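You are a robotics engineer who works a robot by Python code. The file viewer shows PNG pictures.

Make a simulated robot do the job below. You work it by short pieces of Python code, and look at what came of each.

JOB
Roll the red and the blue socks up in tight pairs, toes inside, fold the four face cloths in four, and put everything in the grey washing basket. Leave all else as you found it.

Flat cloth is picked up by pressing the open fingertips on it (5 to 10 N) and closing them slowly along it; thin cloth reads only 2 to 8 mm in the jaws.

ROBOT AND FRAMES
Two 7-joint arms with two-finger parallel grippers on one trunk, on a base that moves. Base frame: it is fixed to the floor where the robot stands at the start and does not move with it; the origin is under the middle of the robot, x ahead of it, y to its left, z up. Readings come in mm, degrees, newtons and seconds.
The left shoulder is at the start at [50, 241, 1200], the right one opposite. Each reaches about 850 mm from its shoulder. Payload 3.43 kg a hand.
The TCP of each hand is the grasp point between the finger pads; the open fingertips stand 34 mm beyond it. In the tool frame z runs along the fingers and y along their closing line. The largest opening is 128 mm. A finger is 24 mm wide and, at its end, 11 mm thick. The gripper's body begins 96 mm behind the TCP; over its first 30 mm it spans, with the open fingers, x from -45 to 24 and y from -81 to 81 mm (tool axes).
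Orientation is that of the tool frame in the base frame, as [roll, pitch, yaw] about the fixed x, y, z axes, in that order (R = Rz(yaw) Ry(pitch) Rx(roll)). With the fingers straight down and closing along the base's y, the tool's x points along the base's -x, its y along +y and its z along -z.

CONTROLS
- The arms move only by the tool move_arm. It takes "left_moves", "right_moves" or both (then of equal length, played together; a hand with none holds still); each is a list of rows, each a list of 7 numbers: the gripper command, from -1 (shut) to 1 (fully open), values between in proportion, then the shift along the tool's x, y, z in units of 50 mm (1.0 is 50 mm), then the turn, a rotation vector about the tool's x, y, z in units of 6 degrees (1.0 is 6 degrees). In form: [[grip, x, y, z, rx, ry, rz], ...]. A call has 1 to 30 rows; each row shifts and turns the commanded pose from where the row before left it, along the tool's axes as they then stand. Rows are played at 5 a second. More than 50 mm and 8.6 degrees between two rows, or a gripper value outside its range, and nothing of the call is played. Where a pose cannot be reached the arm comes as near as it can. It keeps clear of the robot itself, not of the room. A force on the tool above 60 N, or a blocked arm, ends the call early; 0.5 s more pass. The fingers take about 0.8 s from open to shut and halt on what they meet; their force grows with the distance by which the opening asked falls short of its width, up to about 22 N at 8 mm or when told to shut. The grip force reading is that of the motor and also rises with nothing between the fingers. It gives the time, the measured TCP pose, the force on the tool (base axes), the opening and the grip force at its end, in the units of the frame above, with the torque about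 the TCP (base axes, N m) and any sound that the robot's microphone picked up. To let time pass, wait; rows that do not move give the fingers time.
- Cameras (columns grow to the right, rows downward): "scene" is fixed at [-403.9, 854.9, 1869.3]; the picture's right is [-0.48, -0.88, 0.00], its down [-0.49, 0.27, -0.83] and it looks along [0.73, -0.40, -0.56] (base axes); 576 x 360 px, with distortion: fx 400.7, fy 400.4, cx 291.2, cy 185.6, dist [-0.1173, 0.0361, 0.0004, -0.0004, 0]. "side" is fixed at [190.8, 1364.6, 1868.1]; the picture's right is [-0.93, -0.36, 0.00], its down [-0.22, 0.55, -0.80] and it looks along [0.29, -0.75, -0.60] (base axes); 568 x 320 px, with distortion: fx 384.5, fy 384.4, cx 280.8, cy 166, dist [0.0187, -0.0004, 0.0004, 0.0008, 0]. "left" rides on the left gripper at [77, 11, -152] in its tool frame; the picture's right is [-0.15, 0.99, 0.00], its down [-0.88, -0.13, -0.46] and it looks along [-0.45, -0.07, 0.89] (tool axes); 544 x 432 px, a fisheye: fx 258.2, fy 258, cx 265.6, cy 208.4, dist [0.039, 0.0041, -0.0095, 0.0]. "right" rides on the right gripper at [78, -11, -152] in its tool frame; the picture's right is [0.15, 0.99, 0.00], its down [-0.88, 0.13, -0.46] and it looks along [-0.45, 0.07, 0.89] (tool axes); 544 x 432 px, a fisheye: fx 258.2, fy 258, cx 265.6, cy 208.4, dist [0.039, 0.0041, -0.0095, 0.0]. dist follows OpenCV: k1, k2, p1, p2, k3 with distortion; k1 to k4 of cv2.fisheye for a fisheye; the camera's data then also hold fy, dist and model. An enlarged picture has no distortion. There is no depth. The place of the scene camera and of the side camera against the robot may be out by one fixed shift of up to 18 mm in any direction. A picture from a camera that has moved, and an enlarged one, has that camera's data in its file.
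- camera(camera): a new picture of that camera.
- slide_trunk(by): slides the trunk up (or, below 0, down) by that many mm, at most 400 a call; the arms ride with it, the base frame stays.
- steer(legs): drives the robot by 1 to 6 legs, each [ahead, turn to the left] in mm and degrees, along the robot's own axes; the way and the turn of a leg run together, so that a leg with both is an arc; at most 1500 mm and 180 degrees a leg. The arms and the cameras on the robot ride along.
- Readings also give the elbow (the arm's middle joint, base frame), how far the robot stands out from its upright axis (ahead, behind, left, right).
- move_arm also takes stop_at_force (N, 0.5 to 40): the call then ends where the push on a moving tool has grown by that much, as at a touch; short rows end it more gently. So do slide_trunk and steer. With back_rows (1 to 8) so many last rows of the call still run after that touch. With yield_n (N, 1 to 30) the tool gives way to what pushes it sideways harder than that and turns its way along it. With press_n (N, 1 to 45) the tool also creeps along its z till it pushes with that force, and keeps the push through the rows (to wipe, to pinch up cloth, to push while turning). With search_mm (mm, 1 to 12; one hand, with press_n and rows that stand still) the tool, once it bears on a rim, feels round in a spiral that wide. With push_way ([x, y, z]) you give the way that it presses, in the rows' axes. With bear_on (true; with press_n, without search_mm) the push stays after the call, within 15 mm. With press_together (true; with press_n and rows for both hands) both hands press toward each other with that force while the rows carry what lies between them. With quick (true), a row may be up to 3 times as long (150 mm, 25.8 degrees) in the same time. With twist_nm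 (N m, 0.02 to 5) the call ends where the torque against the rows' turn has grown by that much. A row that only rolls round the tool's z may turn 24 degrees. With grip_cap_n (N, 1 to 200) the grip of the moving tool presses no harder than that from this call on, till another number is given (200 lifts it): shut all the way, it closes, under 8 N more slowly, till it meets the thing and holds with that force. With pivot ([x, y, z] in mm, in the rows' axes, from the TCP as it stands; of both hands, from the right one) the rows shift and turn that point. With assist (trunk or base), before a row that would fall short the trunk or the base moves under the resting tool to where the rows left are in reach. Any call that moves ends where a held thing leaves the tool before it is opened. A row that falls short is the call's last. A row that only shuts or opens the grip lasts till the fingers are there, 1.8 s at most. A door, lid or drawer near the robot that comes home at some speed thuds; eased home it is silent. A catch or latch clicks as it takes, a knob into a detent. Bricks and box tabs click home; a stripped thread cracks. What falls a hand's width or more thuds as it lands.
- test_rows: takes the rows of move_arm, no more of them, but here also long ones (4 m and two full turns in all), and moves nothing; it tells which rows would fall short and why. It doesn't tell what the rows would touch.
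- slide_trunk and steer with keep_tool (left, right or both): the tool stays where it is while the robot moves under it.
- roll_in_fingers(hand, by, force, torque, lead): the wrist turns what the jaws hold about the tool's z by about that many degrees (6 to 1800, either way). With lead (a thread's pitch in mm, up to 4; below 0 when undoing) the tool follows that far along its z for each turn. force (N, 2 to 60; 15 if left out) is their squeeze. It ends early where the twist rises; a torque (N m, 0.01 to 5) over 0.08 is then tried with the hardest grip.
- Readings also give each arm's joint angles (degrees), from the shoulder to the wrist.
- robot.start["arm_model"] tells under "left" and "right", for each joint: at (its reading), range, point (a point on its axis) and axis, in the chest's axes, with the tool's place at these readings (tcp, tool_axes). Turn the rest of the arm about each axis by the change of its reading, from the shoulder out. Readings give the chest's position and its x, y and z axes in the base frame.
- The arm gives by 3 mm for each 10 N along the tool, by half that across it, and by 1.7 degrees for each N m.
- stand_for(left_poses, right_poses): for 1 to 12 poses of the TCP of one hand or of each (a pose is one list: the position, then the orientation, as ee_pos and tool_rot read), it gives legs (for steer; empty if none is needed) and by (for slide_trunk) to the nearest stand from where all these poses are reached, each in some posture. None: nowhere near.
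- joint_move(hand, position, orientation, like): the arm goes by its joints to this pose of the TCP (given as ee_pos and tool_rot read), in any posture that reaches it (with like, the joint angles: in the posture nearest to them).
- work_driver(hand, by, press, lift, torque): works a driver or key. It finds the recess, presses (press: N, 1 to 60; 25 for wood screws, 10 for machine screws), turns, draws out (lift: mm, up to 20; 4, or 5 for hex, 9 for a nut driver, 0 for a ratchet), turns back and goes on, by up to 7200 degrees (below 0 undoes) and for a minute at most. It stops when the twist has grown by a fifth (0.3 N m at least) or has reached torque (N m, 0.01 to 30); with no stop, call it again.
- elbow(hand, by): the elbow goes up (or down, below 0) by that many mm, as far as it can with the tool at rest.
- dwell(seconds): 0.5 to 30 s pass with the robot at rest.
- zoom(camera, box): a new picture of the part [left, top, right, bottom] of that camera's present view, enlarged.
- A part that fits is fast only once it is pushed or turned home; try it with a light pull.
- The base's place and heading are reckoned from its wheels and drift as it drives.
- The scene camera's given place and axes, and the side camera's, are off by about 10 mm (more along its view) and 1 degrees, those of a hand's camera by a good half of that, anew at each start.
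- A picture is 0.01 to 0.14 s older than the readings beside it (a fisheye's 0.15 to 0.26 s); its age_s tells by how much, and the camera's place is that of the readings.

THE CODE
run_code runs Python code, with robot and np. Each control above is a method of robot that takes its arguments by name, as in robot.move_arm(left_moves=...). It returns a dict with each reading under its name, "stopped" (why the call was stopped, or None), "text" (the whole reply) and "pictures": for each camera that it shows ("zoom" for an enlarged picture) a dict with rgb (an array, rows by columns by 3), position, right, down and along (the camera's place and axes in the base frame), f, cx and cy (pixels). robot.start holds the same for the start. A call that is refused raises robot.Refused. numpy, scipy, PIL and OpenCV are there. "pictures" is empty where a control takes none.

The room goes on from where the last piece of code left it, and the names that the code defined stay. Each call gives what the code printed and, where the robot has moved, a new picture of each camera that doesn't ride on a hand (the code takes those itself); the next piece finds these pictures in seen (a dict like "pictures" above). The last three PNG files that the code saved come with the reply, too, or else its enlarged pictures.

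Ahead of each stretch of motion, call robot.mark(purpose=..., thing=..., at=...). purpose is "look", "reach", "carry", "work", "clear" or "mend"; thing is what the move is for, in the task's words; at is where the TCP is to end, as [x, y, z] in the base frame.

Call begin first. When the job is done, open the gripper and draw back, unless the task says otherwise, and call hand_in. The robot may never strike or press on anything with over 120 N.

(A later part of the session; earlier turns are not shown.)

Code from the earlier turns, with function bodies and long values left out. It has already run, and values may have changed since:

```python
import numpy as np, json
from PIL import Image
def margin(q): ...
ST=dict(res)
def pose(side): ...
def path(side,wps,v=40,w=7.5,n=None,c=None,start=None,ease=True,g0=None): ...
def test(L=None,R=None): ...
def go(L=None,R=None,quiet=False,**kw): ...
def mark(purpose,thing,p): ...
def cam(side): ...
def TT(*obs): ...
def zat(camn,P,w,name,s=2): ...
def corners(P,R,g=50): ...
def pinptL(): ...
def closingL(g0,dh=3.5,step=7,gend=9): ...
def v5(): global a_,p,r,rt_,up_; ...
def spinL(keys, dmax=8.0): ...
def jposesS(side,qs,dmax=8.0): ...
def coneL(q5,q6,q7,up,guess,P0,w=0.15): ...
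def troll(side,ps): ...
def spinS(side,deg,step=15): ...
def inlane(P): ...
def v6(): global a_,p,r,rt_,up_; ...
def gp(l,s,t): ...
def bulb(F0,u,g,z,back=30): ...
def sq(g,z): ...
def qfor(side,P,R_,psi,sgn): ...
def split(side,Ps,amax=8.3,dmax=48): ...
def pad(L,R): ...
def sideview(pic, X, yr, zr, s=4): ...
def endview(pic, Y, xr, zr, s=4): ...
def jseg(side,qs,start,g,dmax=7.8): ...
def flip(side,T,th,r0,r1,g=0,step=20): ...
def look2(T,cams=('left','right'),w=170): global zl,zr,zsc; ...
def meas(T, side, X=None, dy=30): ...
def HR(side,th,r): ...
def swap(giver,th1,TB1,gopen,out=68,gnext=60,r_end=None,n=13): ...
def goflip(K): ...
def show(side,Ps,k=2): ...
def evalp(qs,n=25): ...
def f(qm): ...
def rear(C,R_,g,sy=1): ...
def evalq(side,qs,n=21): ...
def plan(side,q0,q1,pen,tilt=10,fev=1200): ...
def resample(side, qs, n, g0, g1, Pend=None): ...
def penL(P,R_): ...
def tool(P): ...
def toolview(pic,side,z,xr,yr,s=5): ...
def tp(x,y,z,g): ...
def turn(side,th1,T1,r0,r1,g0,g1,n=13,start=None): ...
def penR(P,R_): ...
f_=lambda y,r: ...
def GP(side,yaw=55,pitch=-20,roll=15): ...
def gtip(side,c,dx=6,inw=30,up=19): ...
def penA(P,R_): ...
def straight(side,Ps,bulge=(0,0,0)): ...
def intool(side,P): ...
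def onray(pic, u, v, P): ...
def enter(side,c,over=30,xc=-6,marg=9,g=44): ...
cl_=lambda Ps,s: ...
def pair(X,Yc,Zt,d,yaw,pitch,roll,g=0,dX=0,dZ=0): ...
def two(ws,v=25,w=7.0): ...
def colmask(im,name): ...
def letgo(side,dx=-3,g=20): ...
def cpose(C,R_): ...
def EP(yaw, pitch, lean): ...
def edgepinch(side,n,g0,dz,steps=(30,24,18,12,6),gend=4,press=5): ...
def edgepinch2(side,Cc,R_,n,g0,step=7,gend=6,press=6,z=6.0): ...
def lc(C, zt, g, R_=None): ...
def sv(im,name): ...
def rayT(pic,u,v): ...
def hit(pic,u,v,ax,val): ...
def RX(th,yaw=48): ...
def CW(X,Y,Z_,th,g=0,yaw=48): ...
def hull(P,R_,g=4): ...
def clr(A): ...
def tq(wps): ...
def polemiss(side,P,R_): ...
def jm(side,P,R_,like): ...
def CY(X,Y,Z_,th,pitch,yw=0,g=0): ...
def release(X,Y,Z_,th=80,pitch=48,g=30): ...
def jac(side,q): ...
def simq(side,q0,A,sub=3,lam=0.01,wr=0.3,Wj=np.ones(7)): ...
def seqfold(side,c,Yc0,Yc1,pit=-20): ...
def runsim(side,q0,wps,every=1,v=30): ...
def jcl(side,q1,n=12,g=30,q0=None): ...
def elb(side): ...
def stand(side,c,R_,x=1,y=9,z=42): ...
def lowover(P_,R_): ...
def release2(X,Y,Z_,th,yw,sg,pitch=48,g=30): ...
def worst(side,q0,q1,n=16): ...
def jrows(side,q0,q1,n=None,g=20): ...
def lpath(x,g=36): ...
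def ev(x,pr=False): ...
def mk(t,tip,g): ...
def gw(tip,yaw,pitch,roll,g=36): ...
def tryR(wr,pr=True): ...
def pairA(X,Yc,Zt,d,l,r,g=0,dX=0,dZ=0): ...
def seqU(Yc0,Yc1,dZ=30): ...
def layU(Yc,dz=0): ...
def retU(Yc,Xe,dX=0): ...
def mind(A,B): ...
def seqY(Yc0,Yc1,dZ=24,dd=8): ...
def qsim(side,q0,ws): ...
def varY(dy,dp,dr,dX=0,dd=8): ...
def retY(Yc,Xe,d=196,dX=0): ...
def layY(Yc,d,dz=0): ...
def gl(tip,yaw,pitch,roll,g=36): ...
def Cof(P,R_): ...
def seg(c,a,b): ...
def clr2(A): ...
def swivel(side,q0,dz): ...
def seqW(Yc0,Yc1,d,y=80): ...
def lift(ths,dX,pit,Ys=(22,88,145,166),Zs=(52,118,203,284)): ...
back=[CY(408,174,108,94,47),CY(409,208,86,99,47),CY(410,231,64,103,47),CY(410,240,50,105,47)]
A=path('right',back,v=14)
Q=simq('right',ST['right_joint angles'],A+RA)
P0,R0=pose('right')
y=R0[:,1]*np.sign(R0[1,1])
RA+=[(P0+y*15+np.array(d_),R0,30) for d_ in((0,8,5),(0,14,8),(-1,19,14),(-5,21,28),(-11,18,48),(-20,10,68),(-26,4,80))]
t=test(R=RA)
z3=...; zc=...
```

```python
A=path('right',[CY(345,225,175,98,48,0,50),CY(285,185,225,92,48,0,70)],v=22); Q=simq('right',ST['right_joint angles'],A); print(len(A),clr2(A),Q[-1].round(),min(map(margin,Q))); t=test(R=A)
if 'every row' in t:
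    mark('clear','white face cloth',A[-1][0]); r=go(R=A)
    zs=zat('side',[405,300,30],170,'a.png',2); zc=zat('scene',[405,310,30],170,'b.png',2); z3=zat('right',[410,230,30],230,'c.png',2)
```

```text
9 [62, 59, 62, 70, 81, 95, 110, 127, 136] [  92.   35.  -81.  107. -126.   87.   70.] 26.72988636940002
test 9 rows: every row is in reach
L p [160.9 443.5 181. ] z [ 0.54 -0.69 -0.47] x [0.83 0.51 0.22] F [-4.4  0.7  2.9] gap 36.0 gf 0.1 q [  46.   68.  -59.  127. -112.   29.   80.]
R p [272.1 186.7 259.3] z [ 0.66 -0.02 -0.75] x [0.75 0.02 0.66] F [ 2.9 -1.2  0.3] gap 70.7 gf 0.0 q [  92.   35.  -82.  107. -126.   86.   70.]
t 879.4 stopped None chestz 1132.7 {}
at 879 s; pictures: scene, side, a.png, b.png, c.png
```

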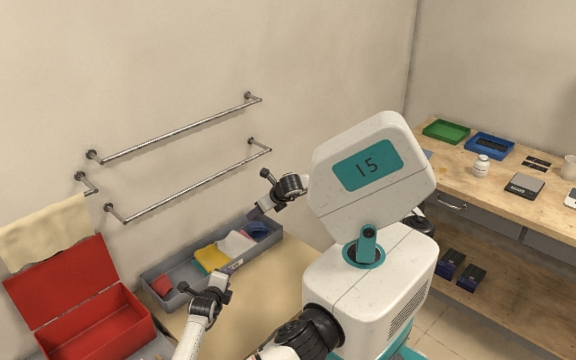

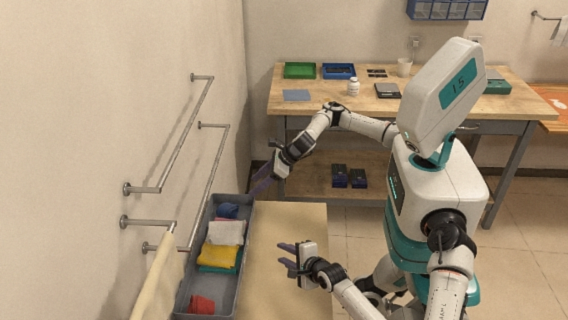

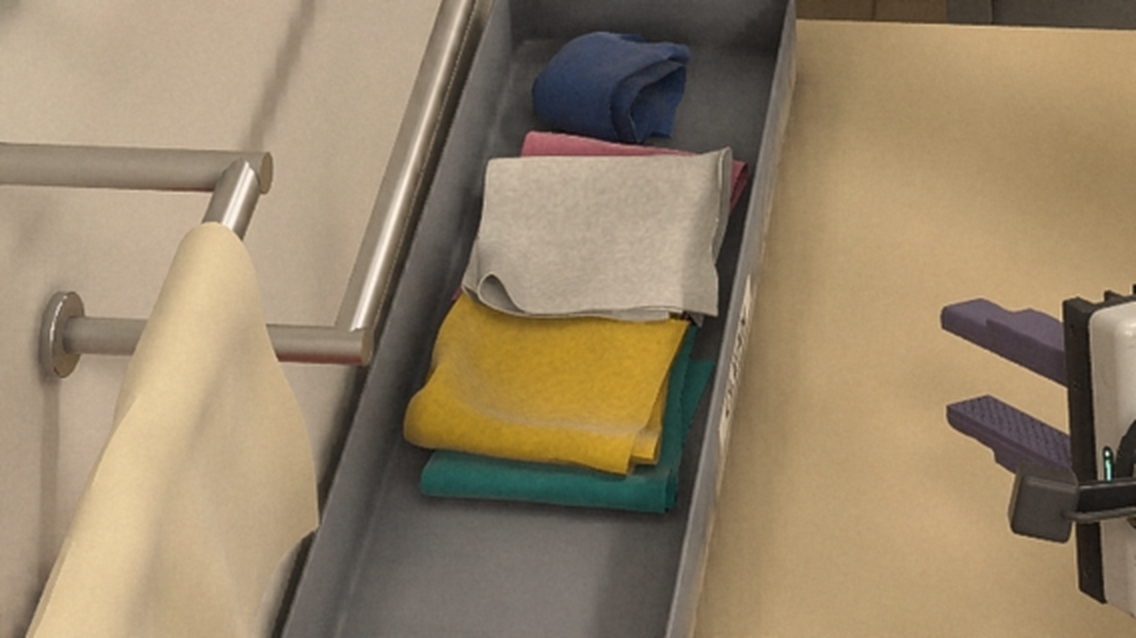

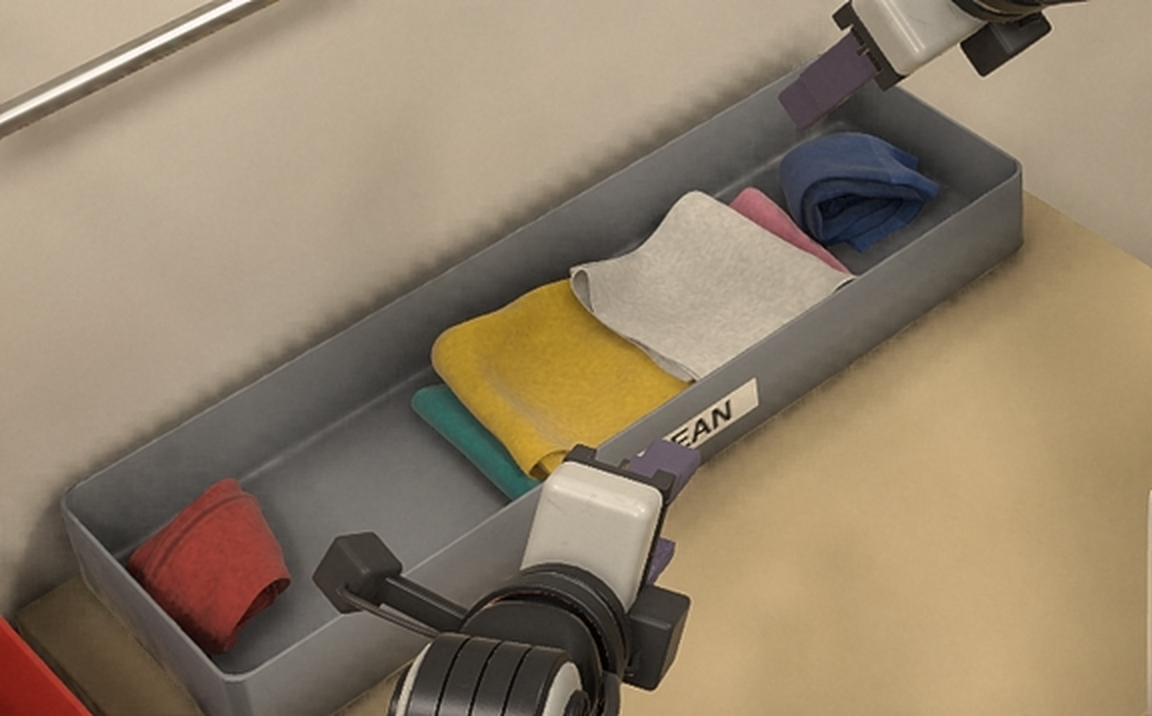

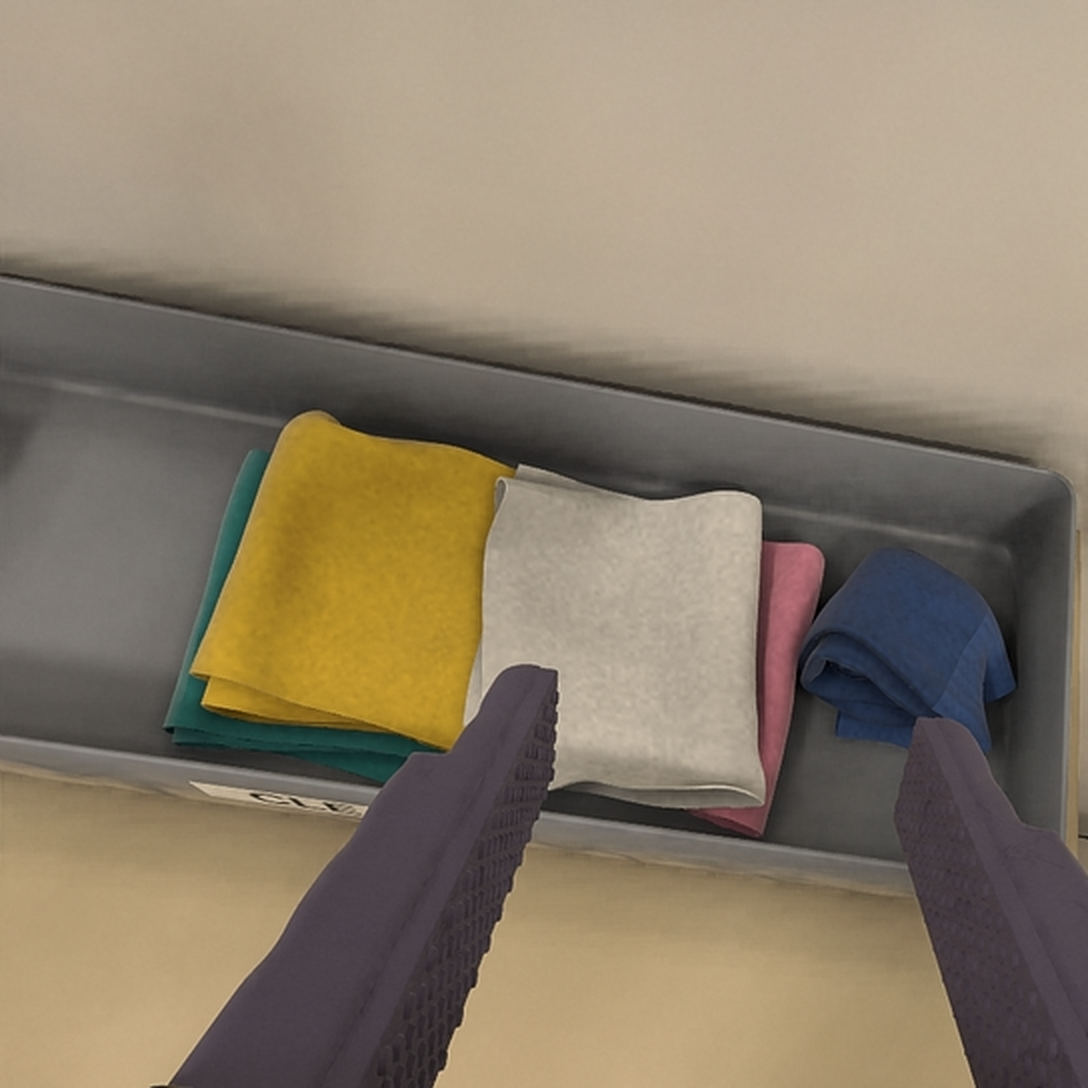

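```python
a=zat('scene',[425,90,30],36,'t1.png',1)['rgb']; b=zat('right',[420,90,30],62,'t2.png',1)['rgb']; c=zat('left',[420,550,30],80,'t3.png',1)['rgb']; d_=zat('scene',[420,550,30],42,'t4.png',1)['rgb']
def row(*ims,h=540): return np.concatenate([np.array(Image.fromarray(i).resize((int(i.shape[1]*h/i.shape[0]),h),Image.LANCZOS)) for i in ims],1)
sv(row(a,b),'a.png'); sv(row(d_,c),'b.png')
s0=robot.start['pictures']; 
top=row(s0['scene']['rgb'],cam('scene')['rgb'],h=450); bot=row(s0['side']['rgb'],cam('side')['rgb'],h=406); w_=min(top.shape[1],bot.shape[1]); sv(np.concatenate([top[:,:w_],bot[:,:w_]],0),'c.png')
```

```text
at 879 s; pictures: a.png, b.png, c.png
```

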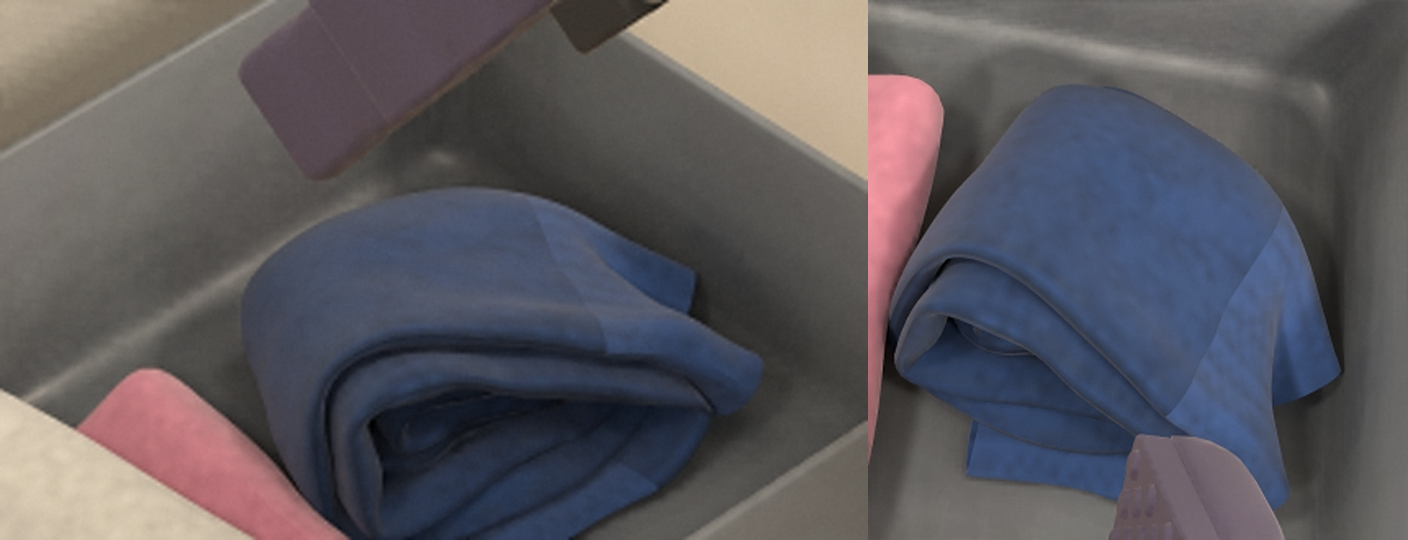

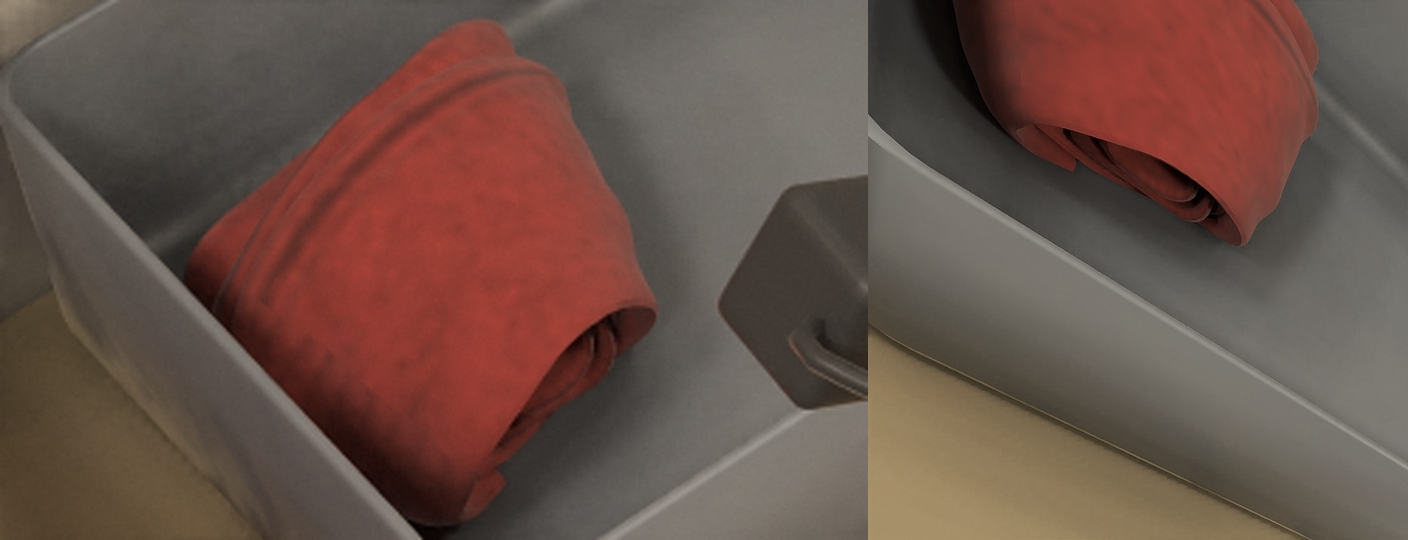

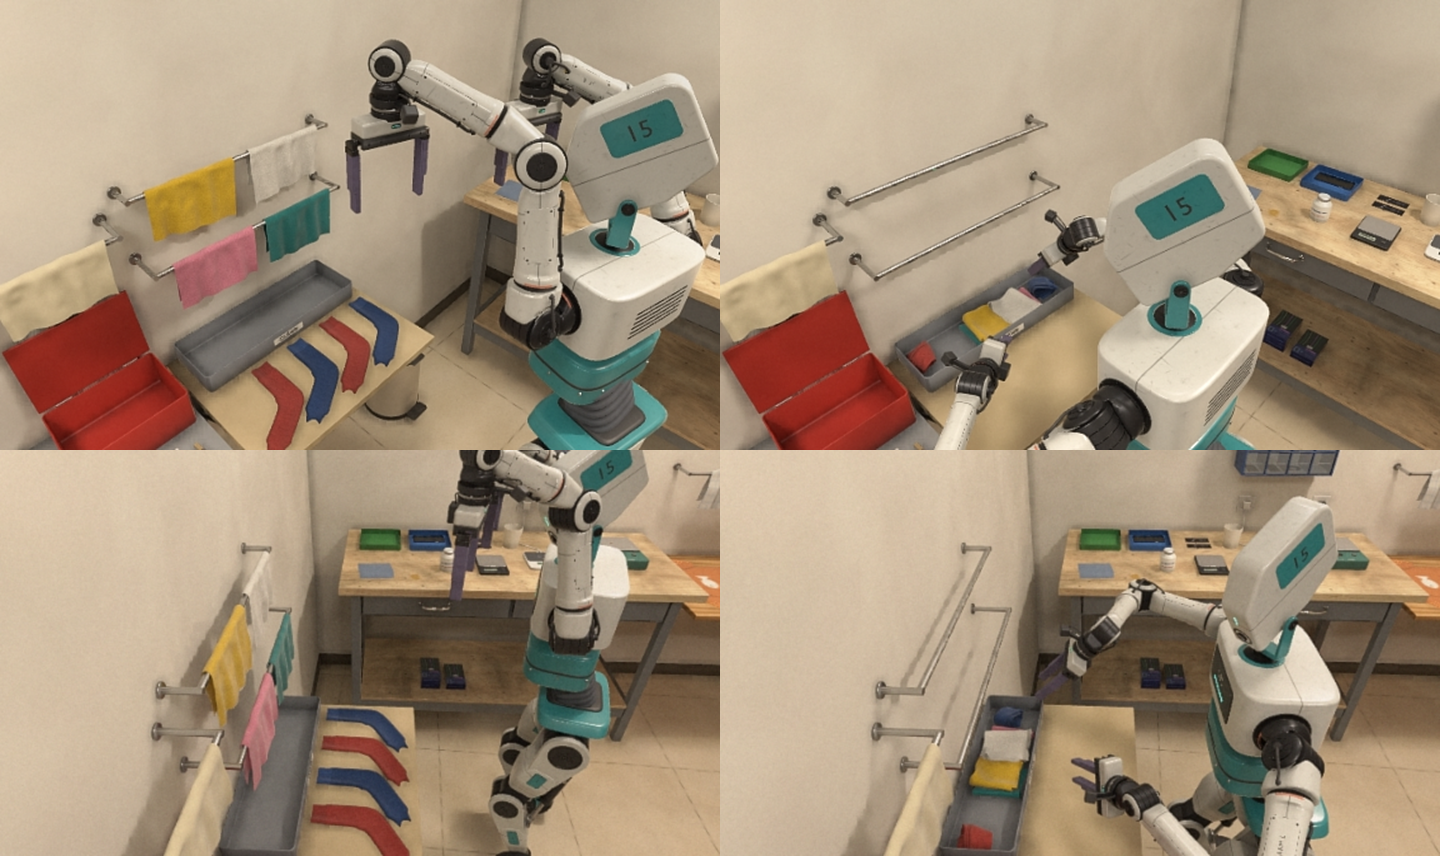

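Request:
hand_in()

```text
Handed in.
```

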